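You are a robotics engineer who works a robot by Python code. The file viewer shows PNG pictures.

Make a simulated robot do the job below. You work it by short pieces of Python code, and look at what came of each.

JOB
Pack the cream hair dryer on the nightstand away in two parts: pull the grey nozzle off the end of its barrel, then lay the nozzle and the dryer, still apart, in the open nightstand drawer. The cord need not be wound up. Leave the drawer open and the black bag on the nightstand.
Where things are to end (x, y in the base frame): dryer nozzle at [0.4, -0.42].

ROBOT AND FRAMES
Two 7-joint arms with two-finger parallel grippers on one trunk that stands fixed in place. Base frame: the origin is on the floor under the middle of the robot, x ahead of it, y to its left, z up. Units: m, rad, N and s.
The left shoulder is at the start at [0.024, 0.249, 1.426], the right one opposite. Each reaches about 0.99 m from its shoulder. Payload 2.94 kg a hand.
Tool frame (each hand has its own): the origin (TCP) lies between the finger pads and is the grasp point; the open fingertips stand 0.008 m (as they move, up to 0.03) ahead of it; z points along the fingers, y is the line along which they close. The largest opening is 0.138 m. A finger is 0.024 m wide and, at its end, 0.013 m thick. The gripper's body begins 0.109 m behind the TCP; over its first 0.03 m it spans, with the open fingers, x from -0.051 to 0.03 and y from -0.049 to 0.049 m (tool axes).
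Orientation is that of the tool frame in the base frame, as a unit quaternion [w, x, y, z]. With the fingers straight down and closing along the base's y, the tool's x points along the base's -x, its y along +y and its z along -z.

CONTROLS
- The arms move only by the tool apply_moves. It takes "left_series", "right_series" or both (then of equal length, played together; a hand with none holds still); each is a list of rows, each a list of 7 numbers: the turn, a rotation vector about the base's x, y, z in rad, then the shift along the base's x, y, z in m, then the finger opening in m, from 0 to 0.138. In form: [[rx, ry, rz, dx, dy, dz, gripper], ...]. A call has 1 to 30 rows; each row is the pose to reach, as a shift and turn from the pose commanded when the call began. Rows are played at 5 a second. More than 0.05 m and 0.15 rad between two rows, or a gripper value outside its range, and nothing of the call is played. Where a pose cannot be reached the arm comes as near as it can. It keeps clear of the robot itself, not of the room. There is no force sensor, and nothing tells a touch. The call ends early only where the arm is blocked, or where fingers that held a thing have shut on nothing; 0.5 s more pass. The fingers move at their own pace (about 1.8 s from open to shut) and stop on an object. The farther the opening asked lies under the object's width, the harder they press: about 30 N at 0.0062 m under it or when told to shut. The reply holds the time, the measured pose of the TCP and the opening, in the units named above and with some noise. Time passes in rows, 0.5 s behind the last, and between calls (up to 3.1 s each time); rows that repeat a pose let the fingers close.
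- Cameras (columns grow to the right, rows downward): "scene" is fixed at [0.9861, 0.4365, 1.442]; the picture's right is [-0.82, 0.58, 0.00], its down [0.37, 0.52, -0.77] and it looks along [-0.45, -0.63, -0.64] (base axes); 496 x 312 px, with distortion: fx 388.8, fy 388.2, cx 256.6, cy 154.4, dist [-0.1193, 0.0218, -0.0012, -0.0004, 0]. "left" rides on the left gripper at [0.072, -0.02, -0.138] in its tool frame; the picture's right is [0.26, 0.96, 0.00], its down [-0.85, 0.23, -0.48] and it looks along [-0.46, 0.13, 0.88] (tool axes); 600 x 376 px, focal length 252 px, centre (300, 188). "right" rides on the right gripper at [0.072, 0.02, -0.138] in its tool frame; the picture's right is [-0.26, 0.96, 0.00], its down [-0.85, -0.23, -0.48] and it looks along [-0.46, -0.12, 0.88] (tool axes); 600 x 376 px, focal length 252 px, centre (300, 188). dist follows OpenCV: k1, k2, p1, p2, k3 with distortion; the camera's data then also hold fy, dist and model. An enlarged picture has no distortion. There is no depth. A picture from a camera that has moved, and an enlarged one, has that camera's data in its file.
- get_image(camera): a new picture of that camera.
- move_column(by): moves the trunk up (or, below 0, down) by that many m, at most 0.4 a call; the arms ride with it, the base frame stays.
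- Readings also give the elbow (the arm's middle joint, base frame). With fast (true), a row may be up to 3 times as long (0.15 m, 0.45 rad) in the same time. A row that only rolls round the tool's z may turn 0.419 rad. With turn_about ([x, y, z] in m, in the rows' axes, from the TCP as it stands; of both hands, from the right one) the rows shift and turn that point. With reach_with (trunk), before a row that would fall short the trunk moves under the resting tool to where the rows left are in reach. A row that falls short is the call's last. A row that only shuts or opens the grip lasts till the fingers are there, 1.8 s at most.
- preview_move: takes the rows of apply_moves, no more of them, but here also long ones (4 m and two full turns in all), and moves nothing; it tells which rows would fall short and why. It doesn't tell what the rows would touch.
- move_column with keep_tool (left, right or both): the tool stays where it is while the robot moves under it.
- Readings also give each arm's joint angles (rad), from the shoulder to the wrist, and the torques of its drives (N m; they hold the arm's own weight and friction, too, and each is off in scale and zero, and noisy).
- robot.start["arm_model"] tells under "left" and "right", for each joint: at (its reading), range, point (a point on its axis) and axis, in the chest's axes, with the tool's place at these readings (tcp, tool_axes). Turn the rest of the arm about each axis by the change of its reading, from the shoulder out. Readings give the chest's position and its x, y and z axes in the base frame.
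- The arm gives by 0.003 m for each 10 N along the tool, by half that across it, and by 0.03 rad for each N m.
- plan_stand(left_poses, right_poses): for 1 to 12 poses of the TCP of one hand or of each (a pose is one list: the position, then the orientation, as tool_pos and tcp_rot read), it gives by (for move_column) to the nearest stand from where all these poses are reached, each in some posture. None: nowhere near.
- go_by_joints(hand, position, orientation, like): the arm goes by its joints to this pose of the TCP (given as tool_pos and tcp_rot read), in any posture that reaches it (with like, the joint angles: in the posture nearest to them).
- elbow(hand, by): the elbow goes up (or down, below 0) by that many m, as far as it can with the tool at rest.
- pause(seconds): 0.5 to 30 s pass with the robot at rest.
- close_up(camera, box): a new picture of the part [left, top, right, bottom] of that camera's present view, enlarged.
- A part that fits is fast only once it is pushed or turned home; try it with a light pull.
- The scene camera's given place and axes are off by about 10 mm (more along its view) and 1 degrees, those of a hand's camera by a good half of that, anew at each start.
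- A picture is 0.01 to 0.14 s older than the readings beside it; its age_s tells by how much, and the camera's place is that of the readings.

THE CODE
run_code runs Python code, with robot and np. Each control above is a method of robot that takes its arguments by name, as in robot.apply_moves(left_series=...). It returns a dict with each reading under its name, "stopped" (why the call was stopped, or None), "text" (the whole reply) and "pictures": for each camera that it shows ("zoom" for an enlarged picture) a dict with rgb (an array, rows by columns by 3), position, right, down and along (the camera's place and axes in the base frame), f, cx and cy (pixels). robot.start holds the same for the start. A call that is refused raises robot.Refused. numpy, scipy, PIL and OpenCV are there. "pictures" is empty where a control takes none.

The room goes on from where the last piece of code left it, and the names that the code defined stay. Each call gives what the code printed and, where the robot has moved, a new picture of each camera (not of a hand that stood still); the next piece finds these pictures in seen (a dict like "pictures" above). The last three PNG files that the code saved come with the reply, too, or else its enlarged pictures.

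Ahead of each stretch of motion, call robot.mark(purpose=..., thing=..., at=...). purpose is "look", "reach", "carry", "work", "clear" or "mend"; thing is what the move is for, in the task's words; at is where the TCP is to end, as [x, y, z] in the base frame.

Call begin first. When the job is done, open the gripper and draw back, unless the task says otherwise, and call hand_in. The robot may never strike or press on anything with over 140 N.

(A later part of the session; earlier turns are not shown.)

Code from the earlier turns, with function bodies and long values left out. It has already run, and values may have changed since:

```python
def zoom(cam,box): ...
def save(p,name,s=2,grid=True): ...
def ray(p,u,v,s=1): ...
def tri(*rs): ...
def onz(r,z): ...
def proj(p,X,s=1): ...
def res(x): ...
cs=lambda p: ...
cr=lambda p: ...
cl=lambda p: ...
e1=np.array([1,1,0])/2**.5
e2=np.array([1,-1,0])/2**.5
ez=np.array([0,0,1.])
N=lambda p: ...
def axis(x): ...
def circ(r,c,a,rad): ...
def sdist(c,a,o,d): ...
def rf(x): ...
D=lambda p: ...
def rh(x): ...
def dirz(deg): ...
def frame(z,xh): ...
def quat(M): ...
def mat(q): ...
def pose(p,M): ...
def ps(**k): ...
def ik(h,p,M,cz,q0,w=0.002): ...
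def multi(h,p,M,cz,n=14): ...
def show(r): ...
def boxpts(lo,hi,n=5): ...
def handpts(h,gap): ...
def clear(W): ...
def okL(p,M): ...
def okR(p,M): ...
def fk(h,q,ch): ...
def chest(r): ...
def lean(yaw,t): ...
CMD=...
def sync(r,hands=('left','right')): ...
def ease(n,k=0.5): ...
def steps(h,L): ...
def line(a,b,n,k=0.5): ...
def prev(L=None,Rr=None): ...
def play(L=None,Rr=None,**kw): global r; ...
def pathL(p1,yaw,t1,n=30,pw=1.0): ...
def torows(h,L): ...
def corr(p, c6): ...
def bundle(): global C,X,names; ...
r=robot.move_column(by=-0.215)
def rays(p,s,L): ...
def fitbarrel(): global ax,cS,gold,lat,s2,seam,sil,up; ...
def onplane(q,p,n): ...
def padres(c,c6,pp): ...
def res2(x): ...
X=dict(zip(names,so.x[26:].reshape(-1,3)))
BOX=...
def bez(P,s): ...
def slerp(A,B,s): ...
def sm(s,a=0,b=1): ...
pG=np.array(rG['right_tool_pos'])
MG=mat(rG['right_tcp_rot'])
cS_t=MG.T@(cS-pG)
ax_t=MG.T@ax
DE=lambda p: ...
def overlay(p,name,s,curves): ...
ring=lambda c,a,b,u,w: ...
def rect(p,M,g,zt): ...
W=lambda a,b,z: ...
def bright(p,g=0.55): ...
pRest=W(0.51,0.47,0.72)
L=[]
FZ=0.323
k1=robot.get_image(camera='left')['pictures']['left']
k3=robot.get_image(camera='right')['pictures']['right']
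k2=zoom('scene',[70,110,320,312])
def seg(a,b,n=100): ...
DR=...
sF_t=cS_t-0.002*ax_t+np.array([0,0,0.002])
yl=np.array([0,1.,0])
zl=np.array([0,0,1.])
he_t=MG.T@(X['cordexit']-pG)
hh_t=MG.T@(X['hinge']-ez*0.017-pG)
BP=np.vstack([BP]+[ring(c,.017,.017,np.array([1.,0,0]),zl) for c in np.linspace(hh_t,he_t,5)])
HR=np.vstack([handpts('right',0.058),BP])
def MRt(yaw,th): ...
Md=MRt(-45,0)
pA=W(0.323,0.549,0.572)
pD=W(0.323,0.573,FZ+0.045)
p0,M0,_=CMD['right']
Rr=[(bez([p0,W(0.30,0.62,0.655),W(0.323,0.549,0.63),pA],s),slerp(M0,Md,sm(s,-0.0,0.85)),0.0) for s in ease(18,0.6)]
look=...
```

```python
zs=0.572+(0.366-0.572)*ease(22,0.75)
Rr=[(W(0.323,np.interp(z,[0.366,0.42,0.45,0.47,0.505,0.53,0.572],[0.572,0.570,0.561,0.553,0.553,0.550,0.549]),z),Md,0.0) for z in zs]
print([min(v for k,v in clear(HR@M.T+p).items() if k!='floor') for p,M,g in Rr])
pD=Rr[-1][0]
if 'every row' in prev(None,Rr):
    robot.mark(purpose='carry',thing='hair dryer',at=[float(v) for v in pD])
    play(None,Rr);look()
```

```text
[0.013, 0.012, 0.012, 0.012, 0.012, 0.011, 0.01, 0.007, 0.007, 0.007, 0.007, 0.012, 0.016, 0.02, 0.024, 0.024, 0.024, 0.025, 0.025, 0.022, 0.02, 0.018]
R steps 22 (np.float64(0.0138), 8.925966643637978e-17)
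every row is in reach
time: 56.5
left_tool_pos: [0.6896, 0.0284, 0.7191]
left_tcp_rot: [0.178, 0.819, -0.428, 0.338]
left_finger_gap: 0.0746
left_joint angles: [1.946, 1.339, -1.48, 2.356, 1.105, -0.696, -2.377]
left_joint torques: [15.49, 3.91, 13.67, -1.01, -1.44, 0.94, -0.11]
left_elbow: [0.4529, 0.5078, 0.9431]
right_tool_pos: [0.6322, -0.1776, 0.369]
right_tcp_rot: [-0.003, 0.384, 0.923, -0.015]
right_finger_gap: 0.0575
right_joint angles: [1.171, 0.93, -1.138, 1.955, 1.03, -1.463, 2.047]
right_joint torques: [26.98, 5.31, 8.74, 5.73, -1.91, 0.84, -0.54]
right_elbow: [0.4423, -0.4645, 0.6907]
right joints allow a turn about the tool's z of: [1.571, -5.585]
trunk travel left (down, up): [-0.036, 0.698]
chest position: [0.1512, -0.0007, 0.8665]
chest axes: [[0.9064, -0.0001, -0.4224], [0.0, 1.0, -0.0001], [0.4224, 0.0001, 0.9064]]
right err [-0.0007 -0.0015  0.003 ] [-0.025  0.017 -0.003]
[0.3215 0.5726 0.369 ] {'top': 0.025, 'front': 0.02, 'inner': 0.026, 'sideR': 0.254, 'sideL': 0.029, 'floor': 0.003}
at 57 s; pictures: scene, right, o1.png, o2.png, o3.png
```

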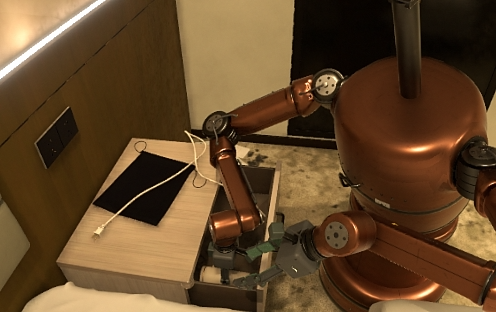

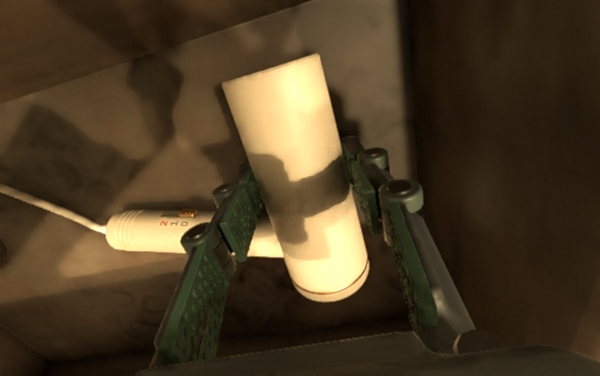

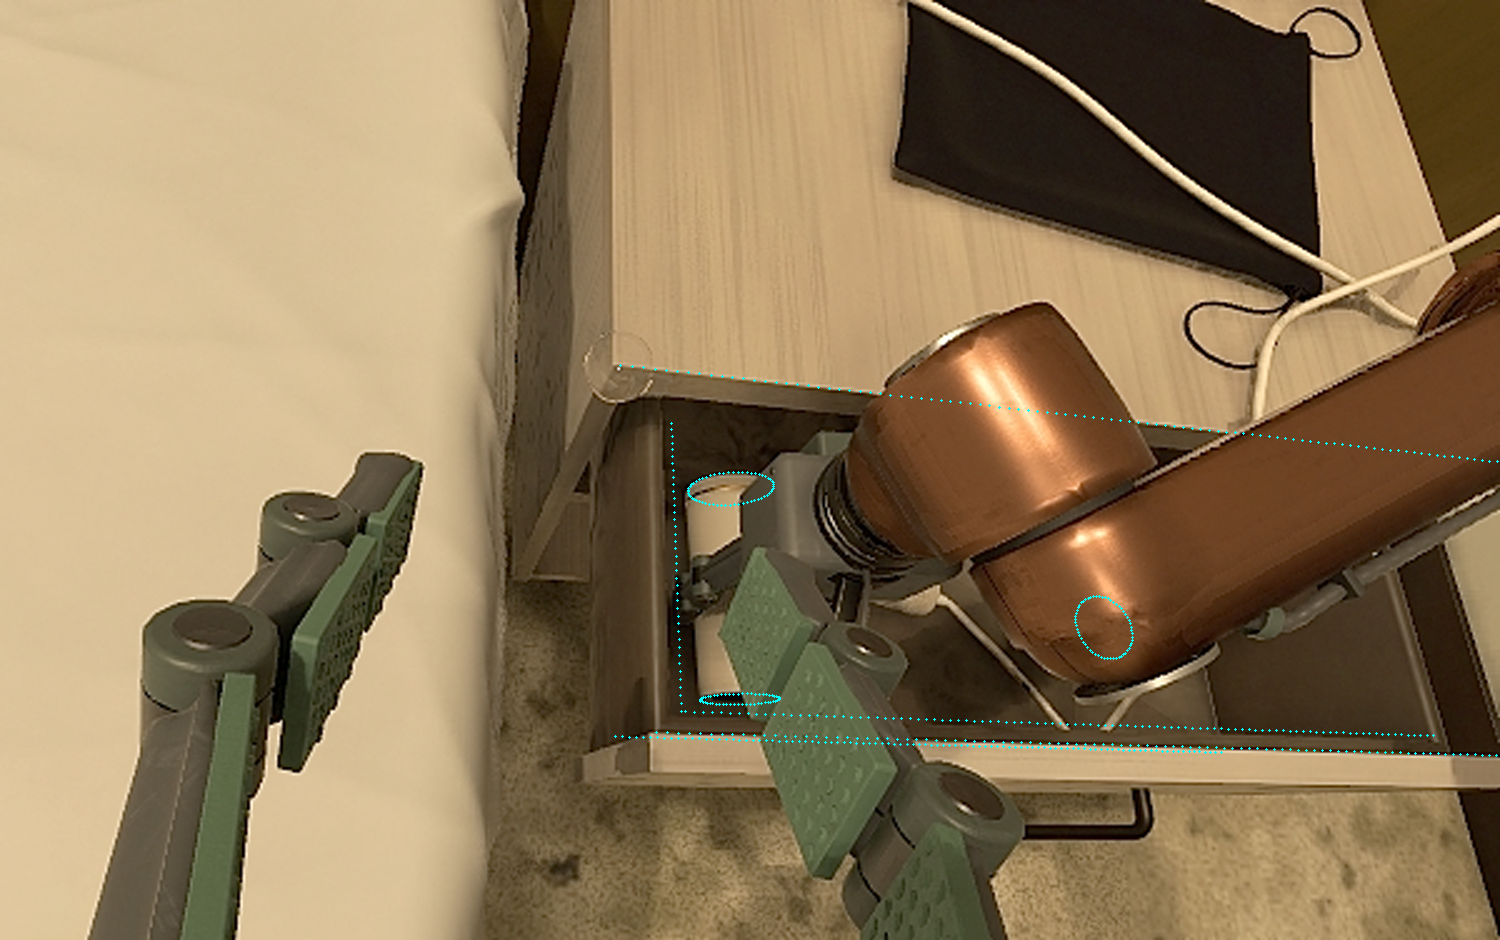

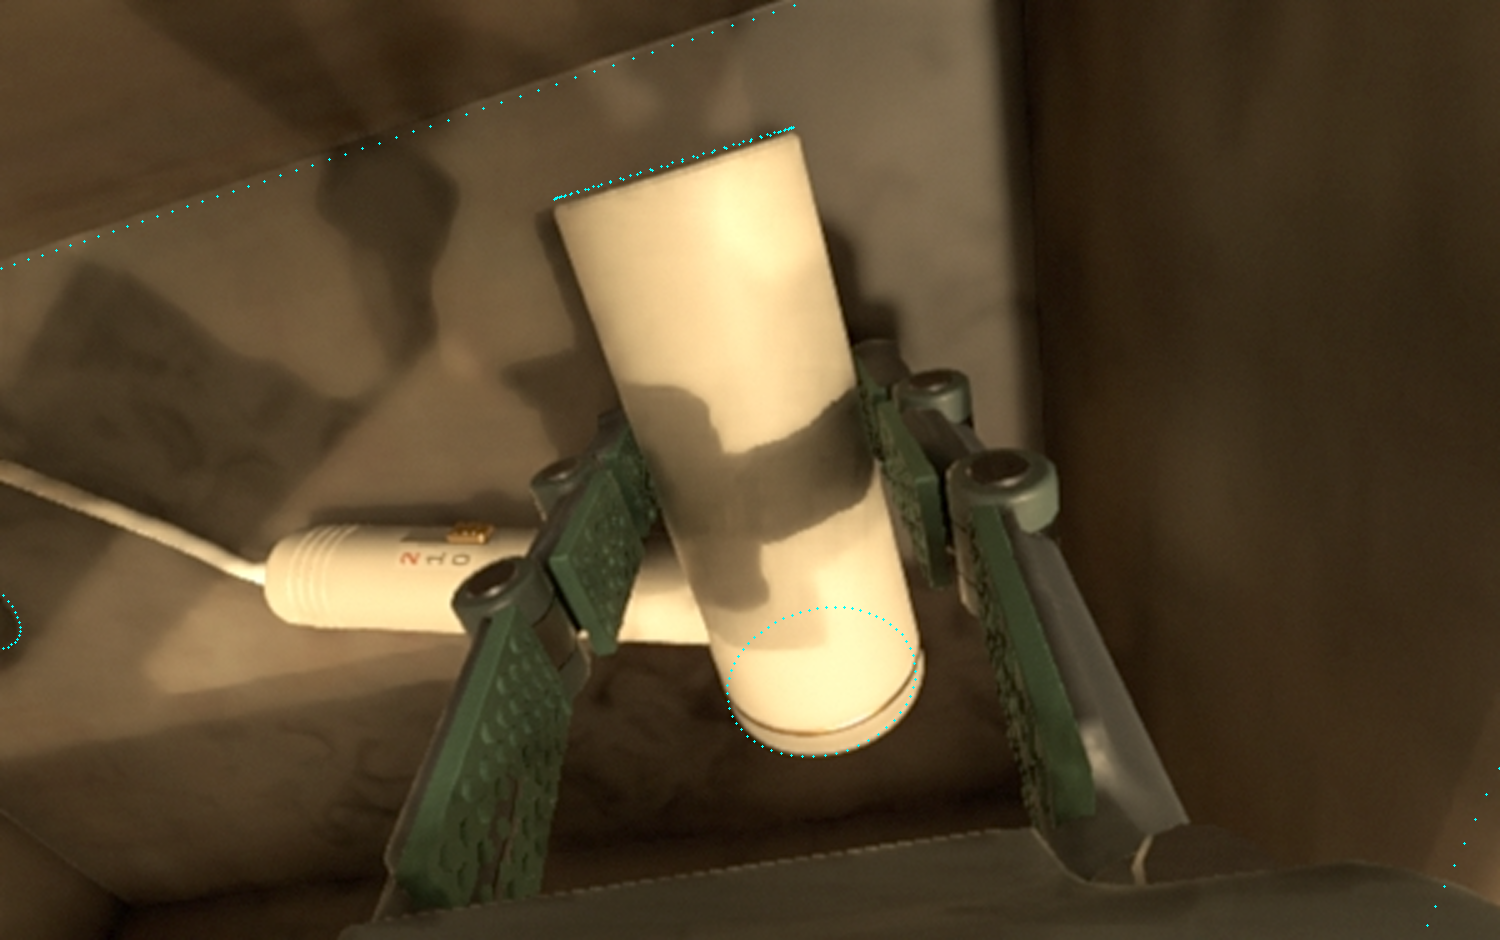

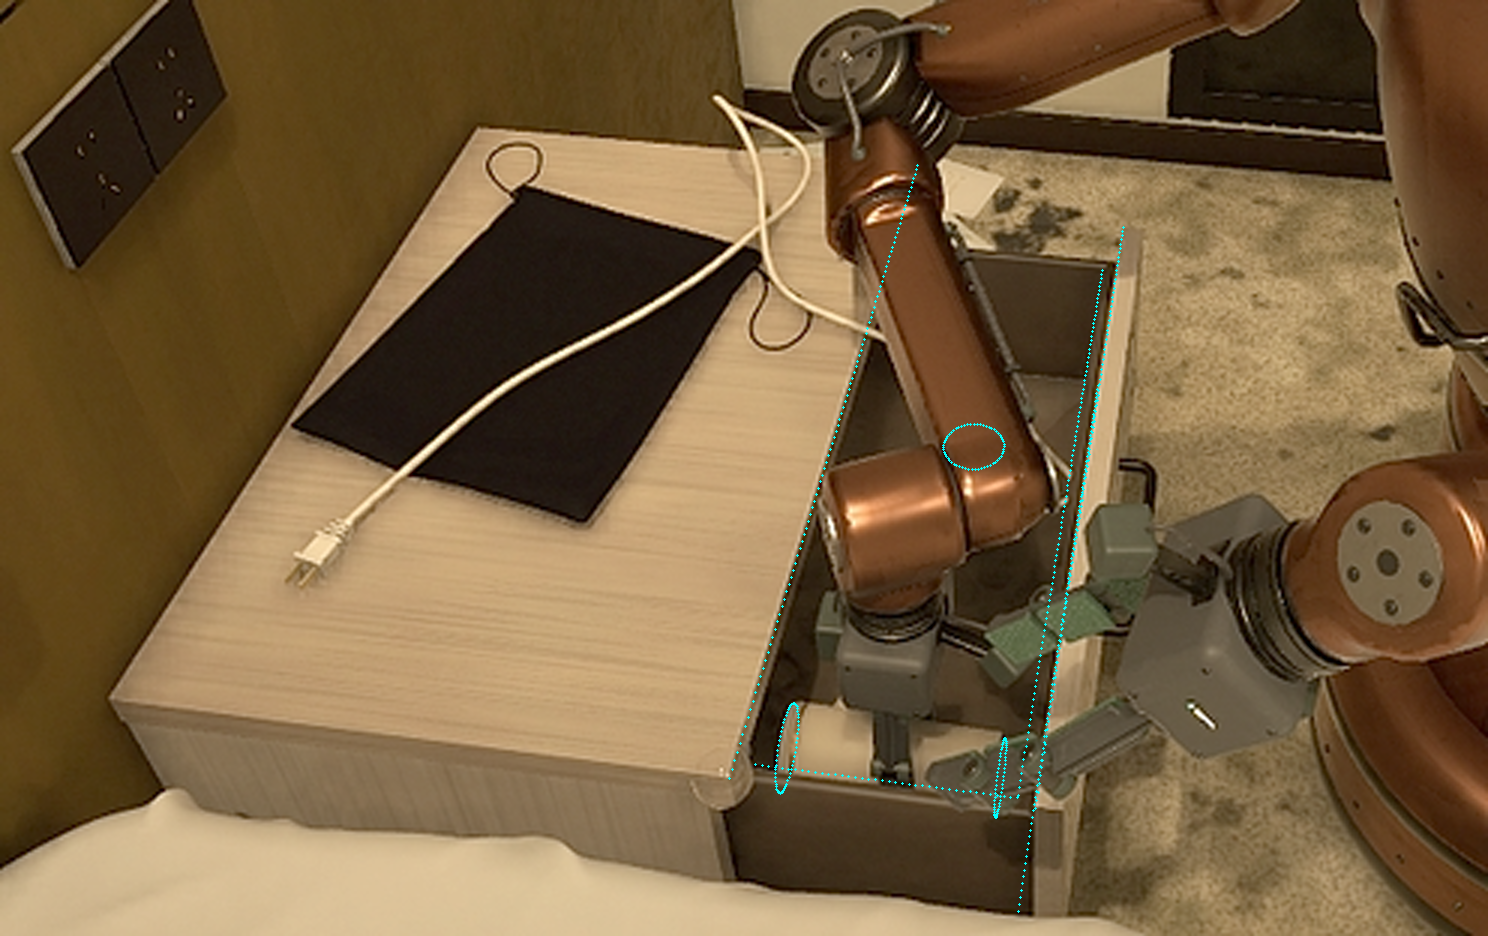

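```python
p0,M0,_=CMD['right'];pU=W(0.305,0.58,0.65)
Rr=[(p0,M0,0.08)]+[(bez([p0,p0+ez*0.12,p0+ez*0.2,pU],s),M0,0.08) for s in ease(14,0.7)]
HO=handpts('right',0.082)
print([min(v for k,v in clear(HO@M.T+p).items() if k!='floor') for p,M,g in Rr])
if 'every row' in prev(None,Rr):
    robot.mark(purpose='clear',thing='hair dryer',at=[float(v) for v in pU])
    play(None,Rr)
    k1=zoom('left',[290,0,600,300]);k3=robot.get_image(camera='right')['pictures']['right'];k2=zoom('scene',[70,110,320,312])
    bagp=[np.array([X['bag_FLc'],X['bag_BRc'],X['bagstr']])]
    overlay(cl(bright(k1,.7)),'o1.png',2.5,DR+bagp);overlay(cr(bright(k3,.8)),'o2.png',2.5,DR+bagp);overlay(cs(bright(k2,.7)),'o3.png',3,DR+bagp)
```

```text
[0.017, 0.017, 0.017, 0.017, 0.017, 0.02, 0.025, 0.039, 0.062, 0.065, 0.075, 0.087, 0.099, 0.109, 0.115]
R steps 15 (np.float64(0.027), 0.0)
every row is in reach
time: 60.4
left_tool_pos: [0.6895, 0.0283, 0.7192]
left_tcp_rot: [0.178, 0.819, -0.428, 0.338]
left_finger_gap: 0.0746
left_joint angles: [1.948, 1.339, -1.48, 2.356, 1.108, -0.696, -2.377]
left_joint torques: [15.68, 3.66, 13.38, -1.01, -1.42, 0.88, -0.03]
left_elbow: [0.4529, 0.5078, 0.9431]
right_tool_pos: [0.6253, -0.1953, 0.6502]
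right_tcp_rot: [0.002, 0.383, 0.924, 0.001]
right_finger_gap: 0.0798
right_joint angles: [1.491, 1.196, -0.792, 2.248, 1.611, -1.78, 2.159]
right_joint torques: [27.13, 6.23, 9.2, -0.92, -1.06, -0.09, -0.5]
right_elbow: [0.4615, -0.5073, 0.8327]
right joints allow a turn about the tool's z of: [0.698, -5.061]
trunk travel left (down, up): [-0.036, 0.698]
chest position: [0.1531, 0.0002, 0.8649]
chest axes: [[0.9058, 0.0, -0.4237], [0.0, 1.0, 0.0], [0.4237, 0.0, 0.9058]]
right err [-0.0005 -0.0008  0.0002] [ 0.    -0.004 -0.   ]
at 60 s; pictures: scene, right, o1.png, o2.png, o3.png
```

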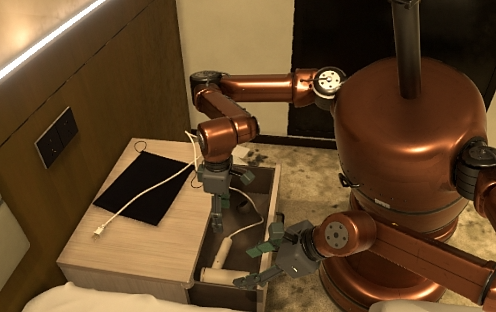

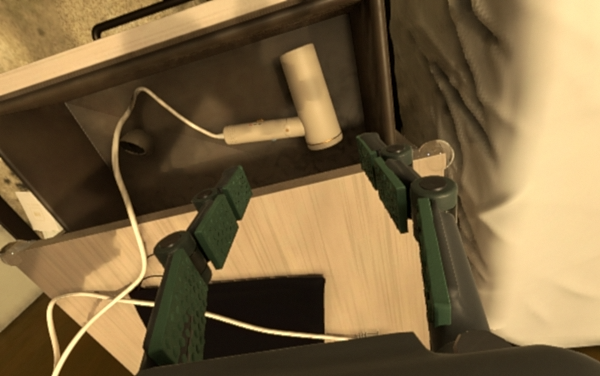

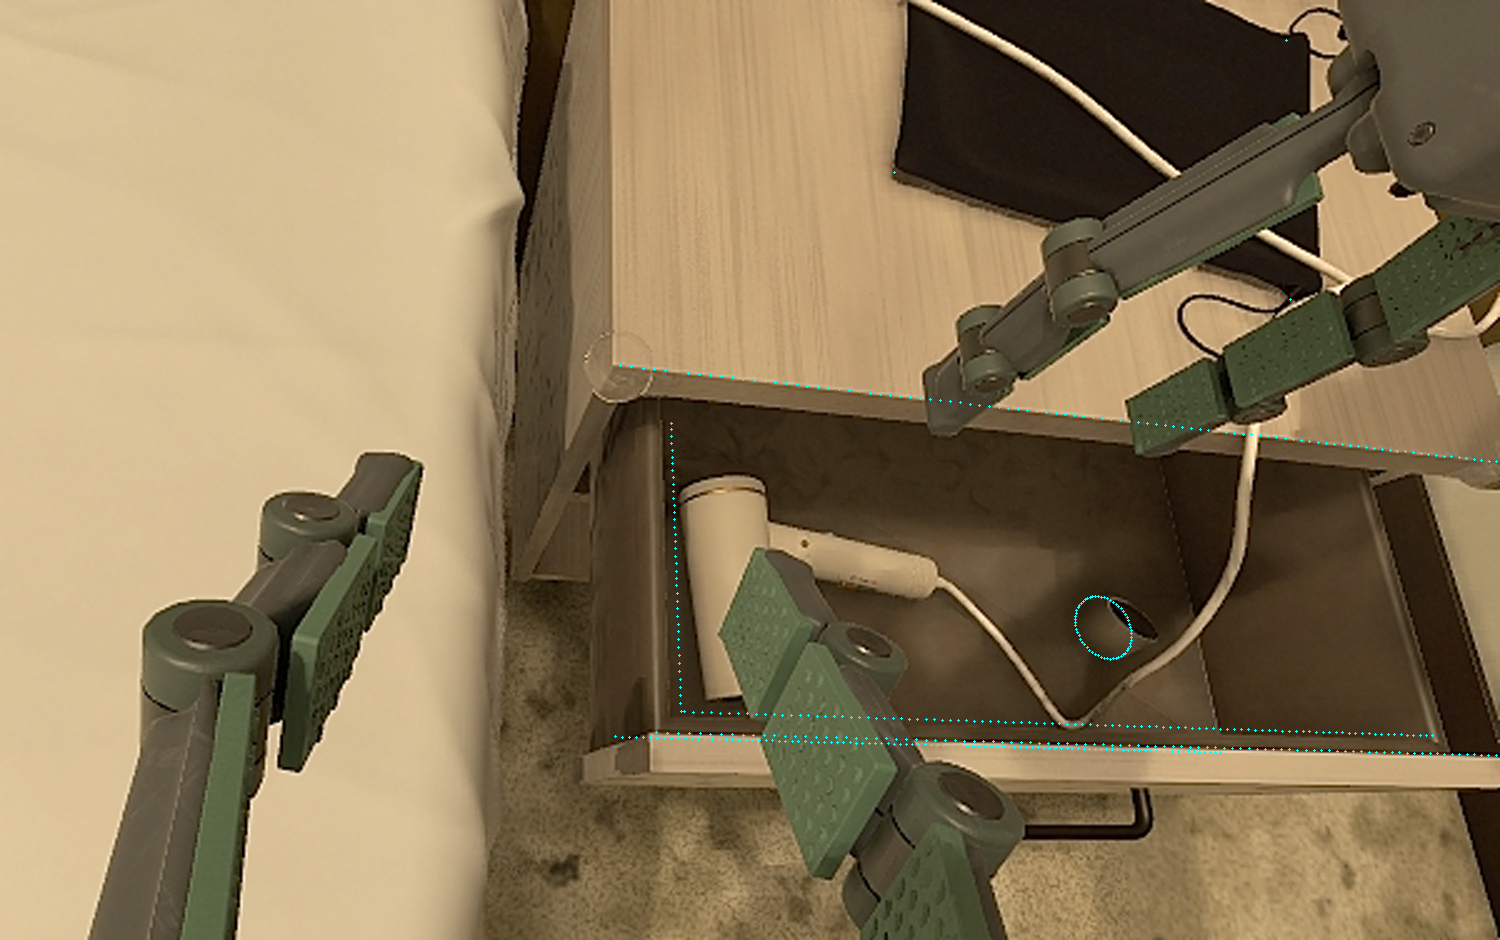

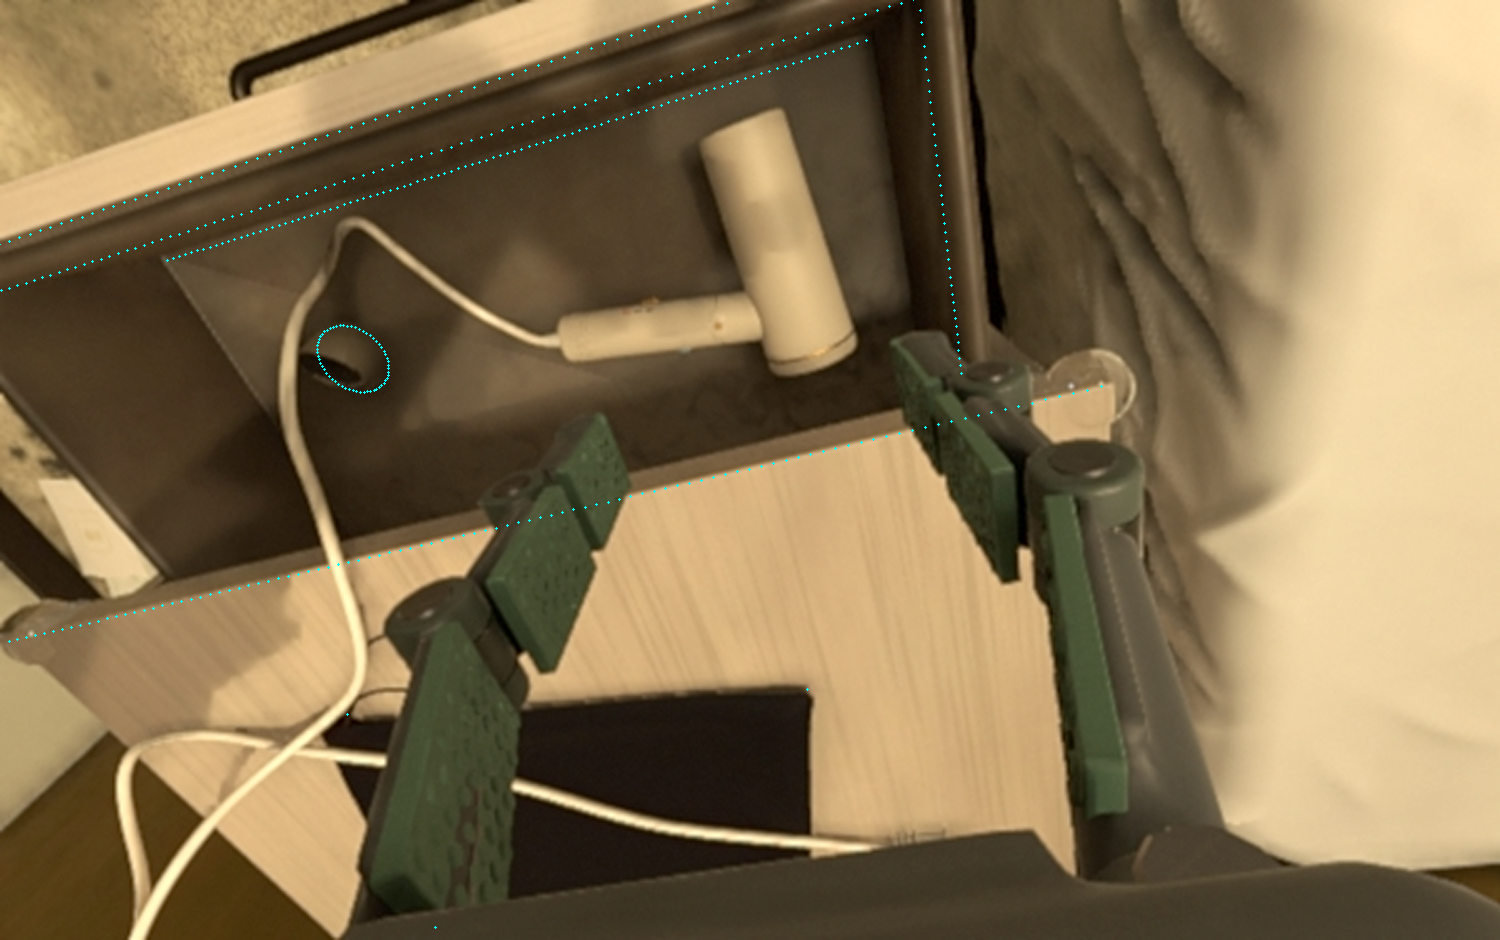

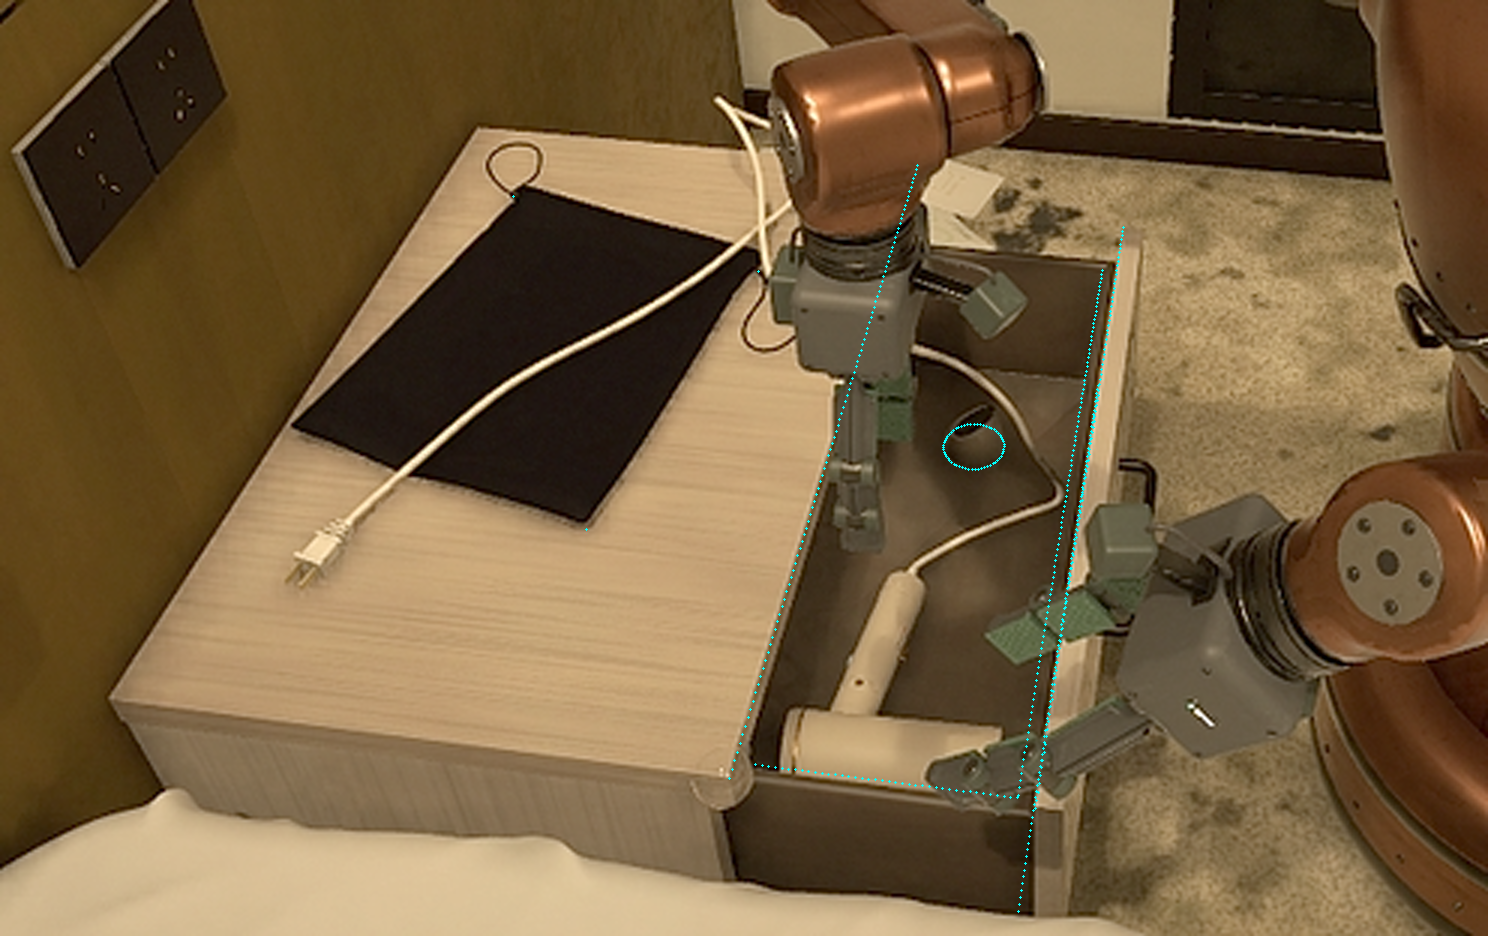

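```python
v1=zoom('right',[210,35,355,160]);v2=zoom('left',[450,175,510,225]);v3=zoom('scene',[220,188,270,222])
save(bright(v1,.9),'o1.png');overlay(cl(bright(v2,.5)),'o2.png',1.5,DR[-1:]);overlay(cs(bright(v3,.5)),'o3.png',1.5,DR[-1:])
```

```text
at 60 s; pictures: o1.png, o2.png, o3.png
```

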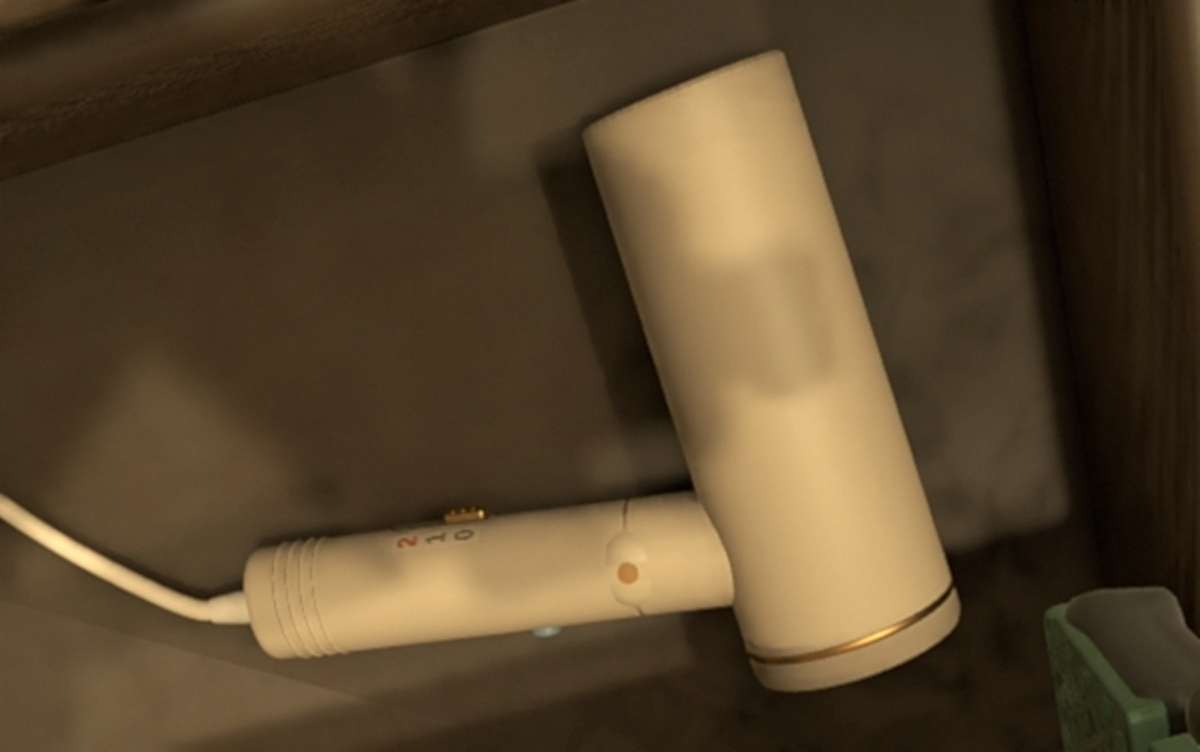

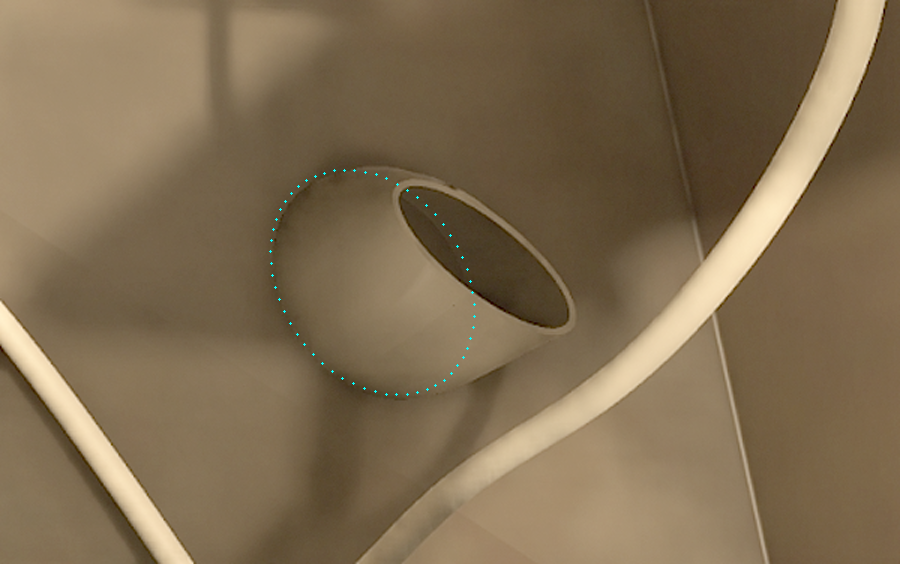

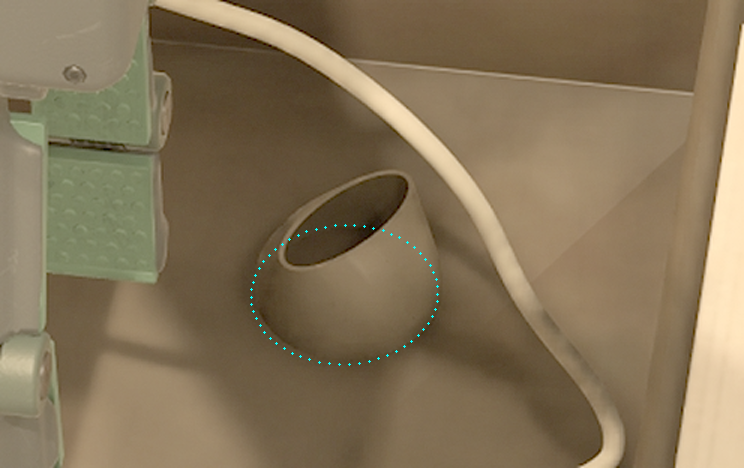

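Request:
hand_in()

```text
Handed in.
```

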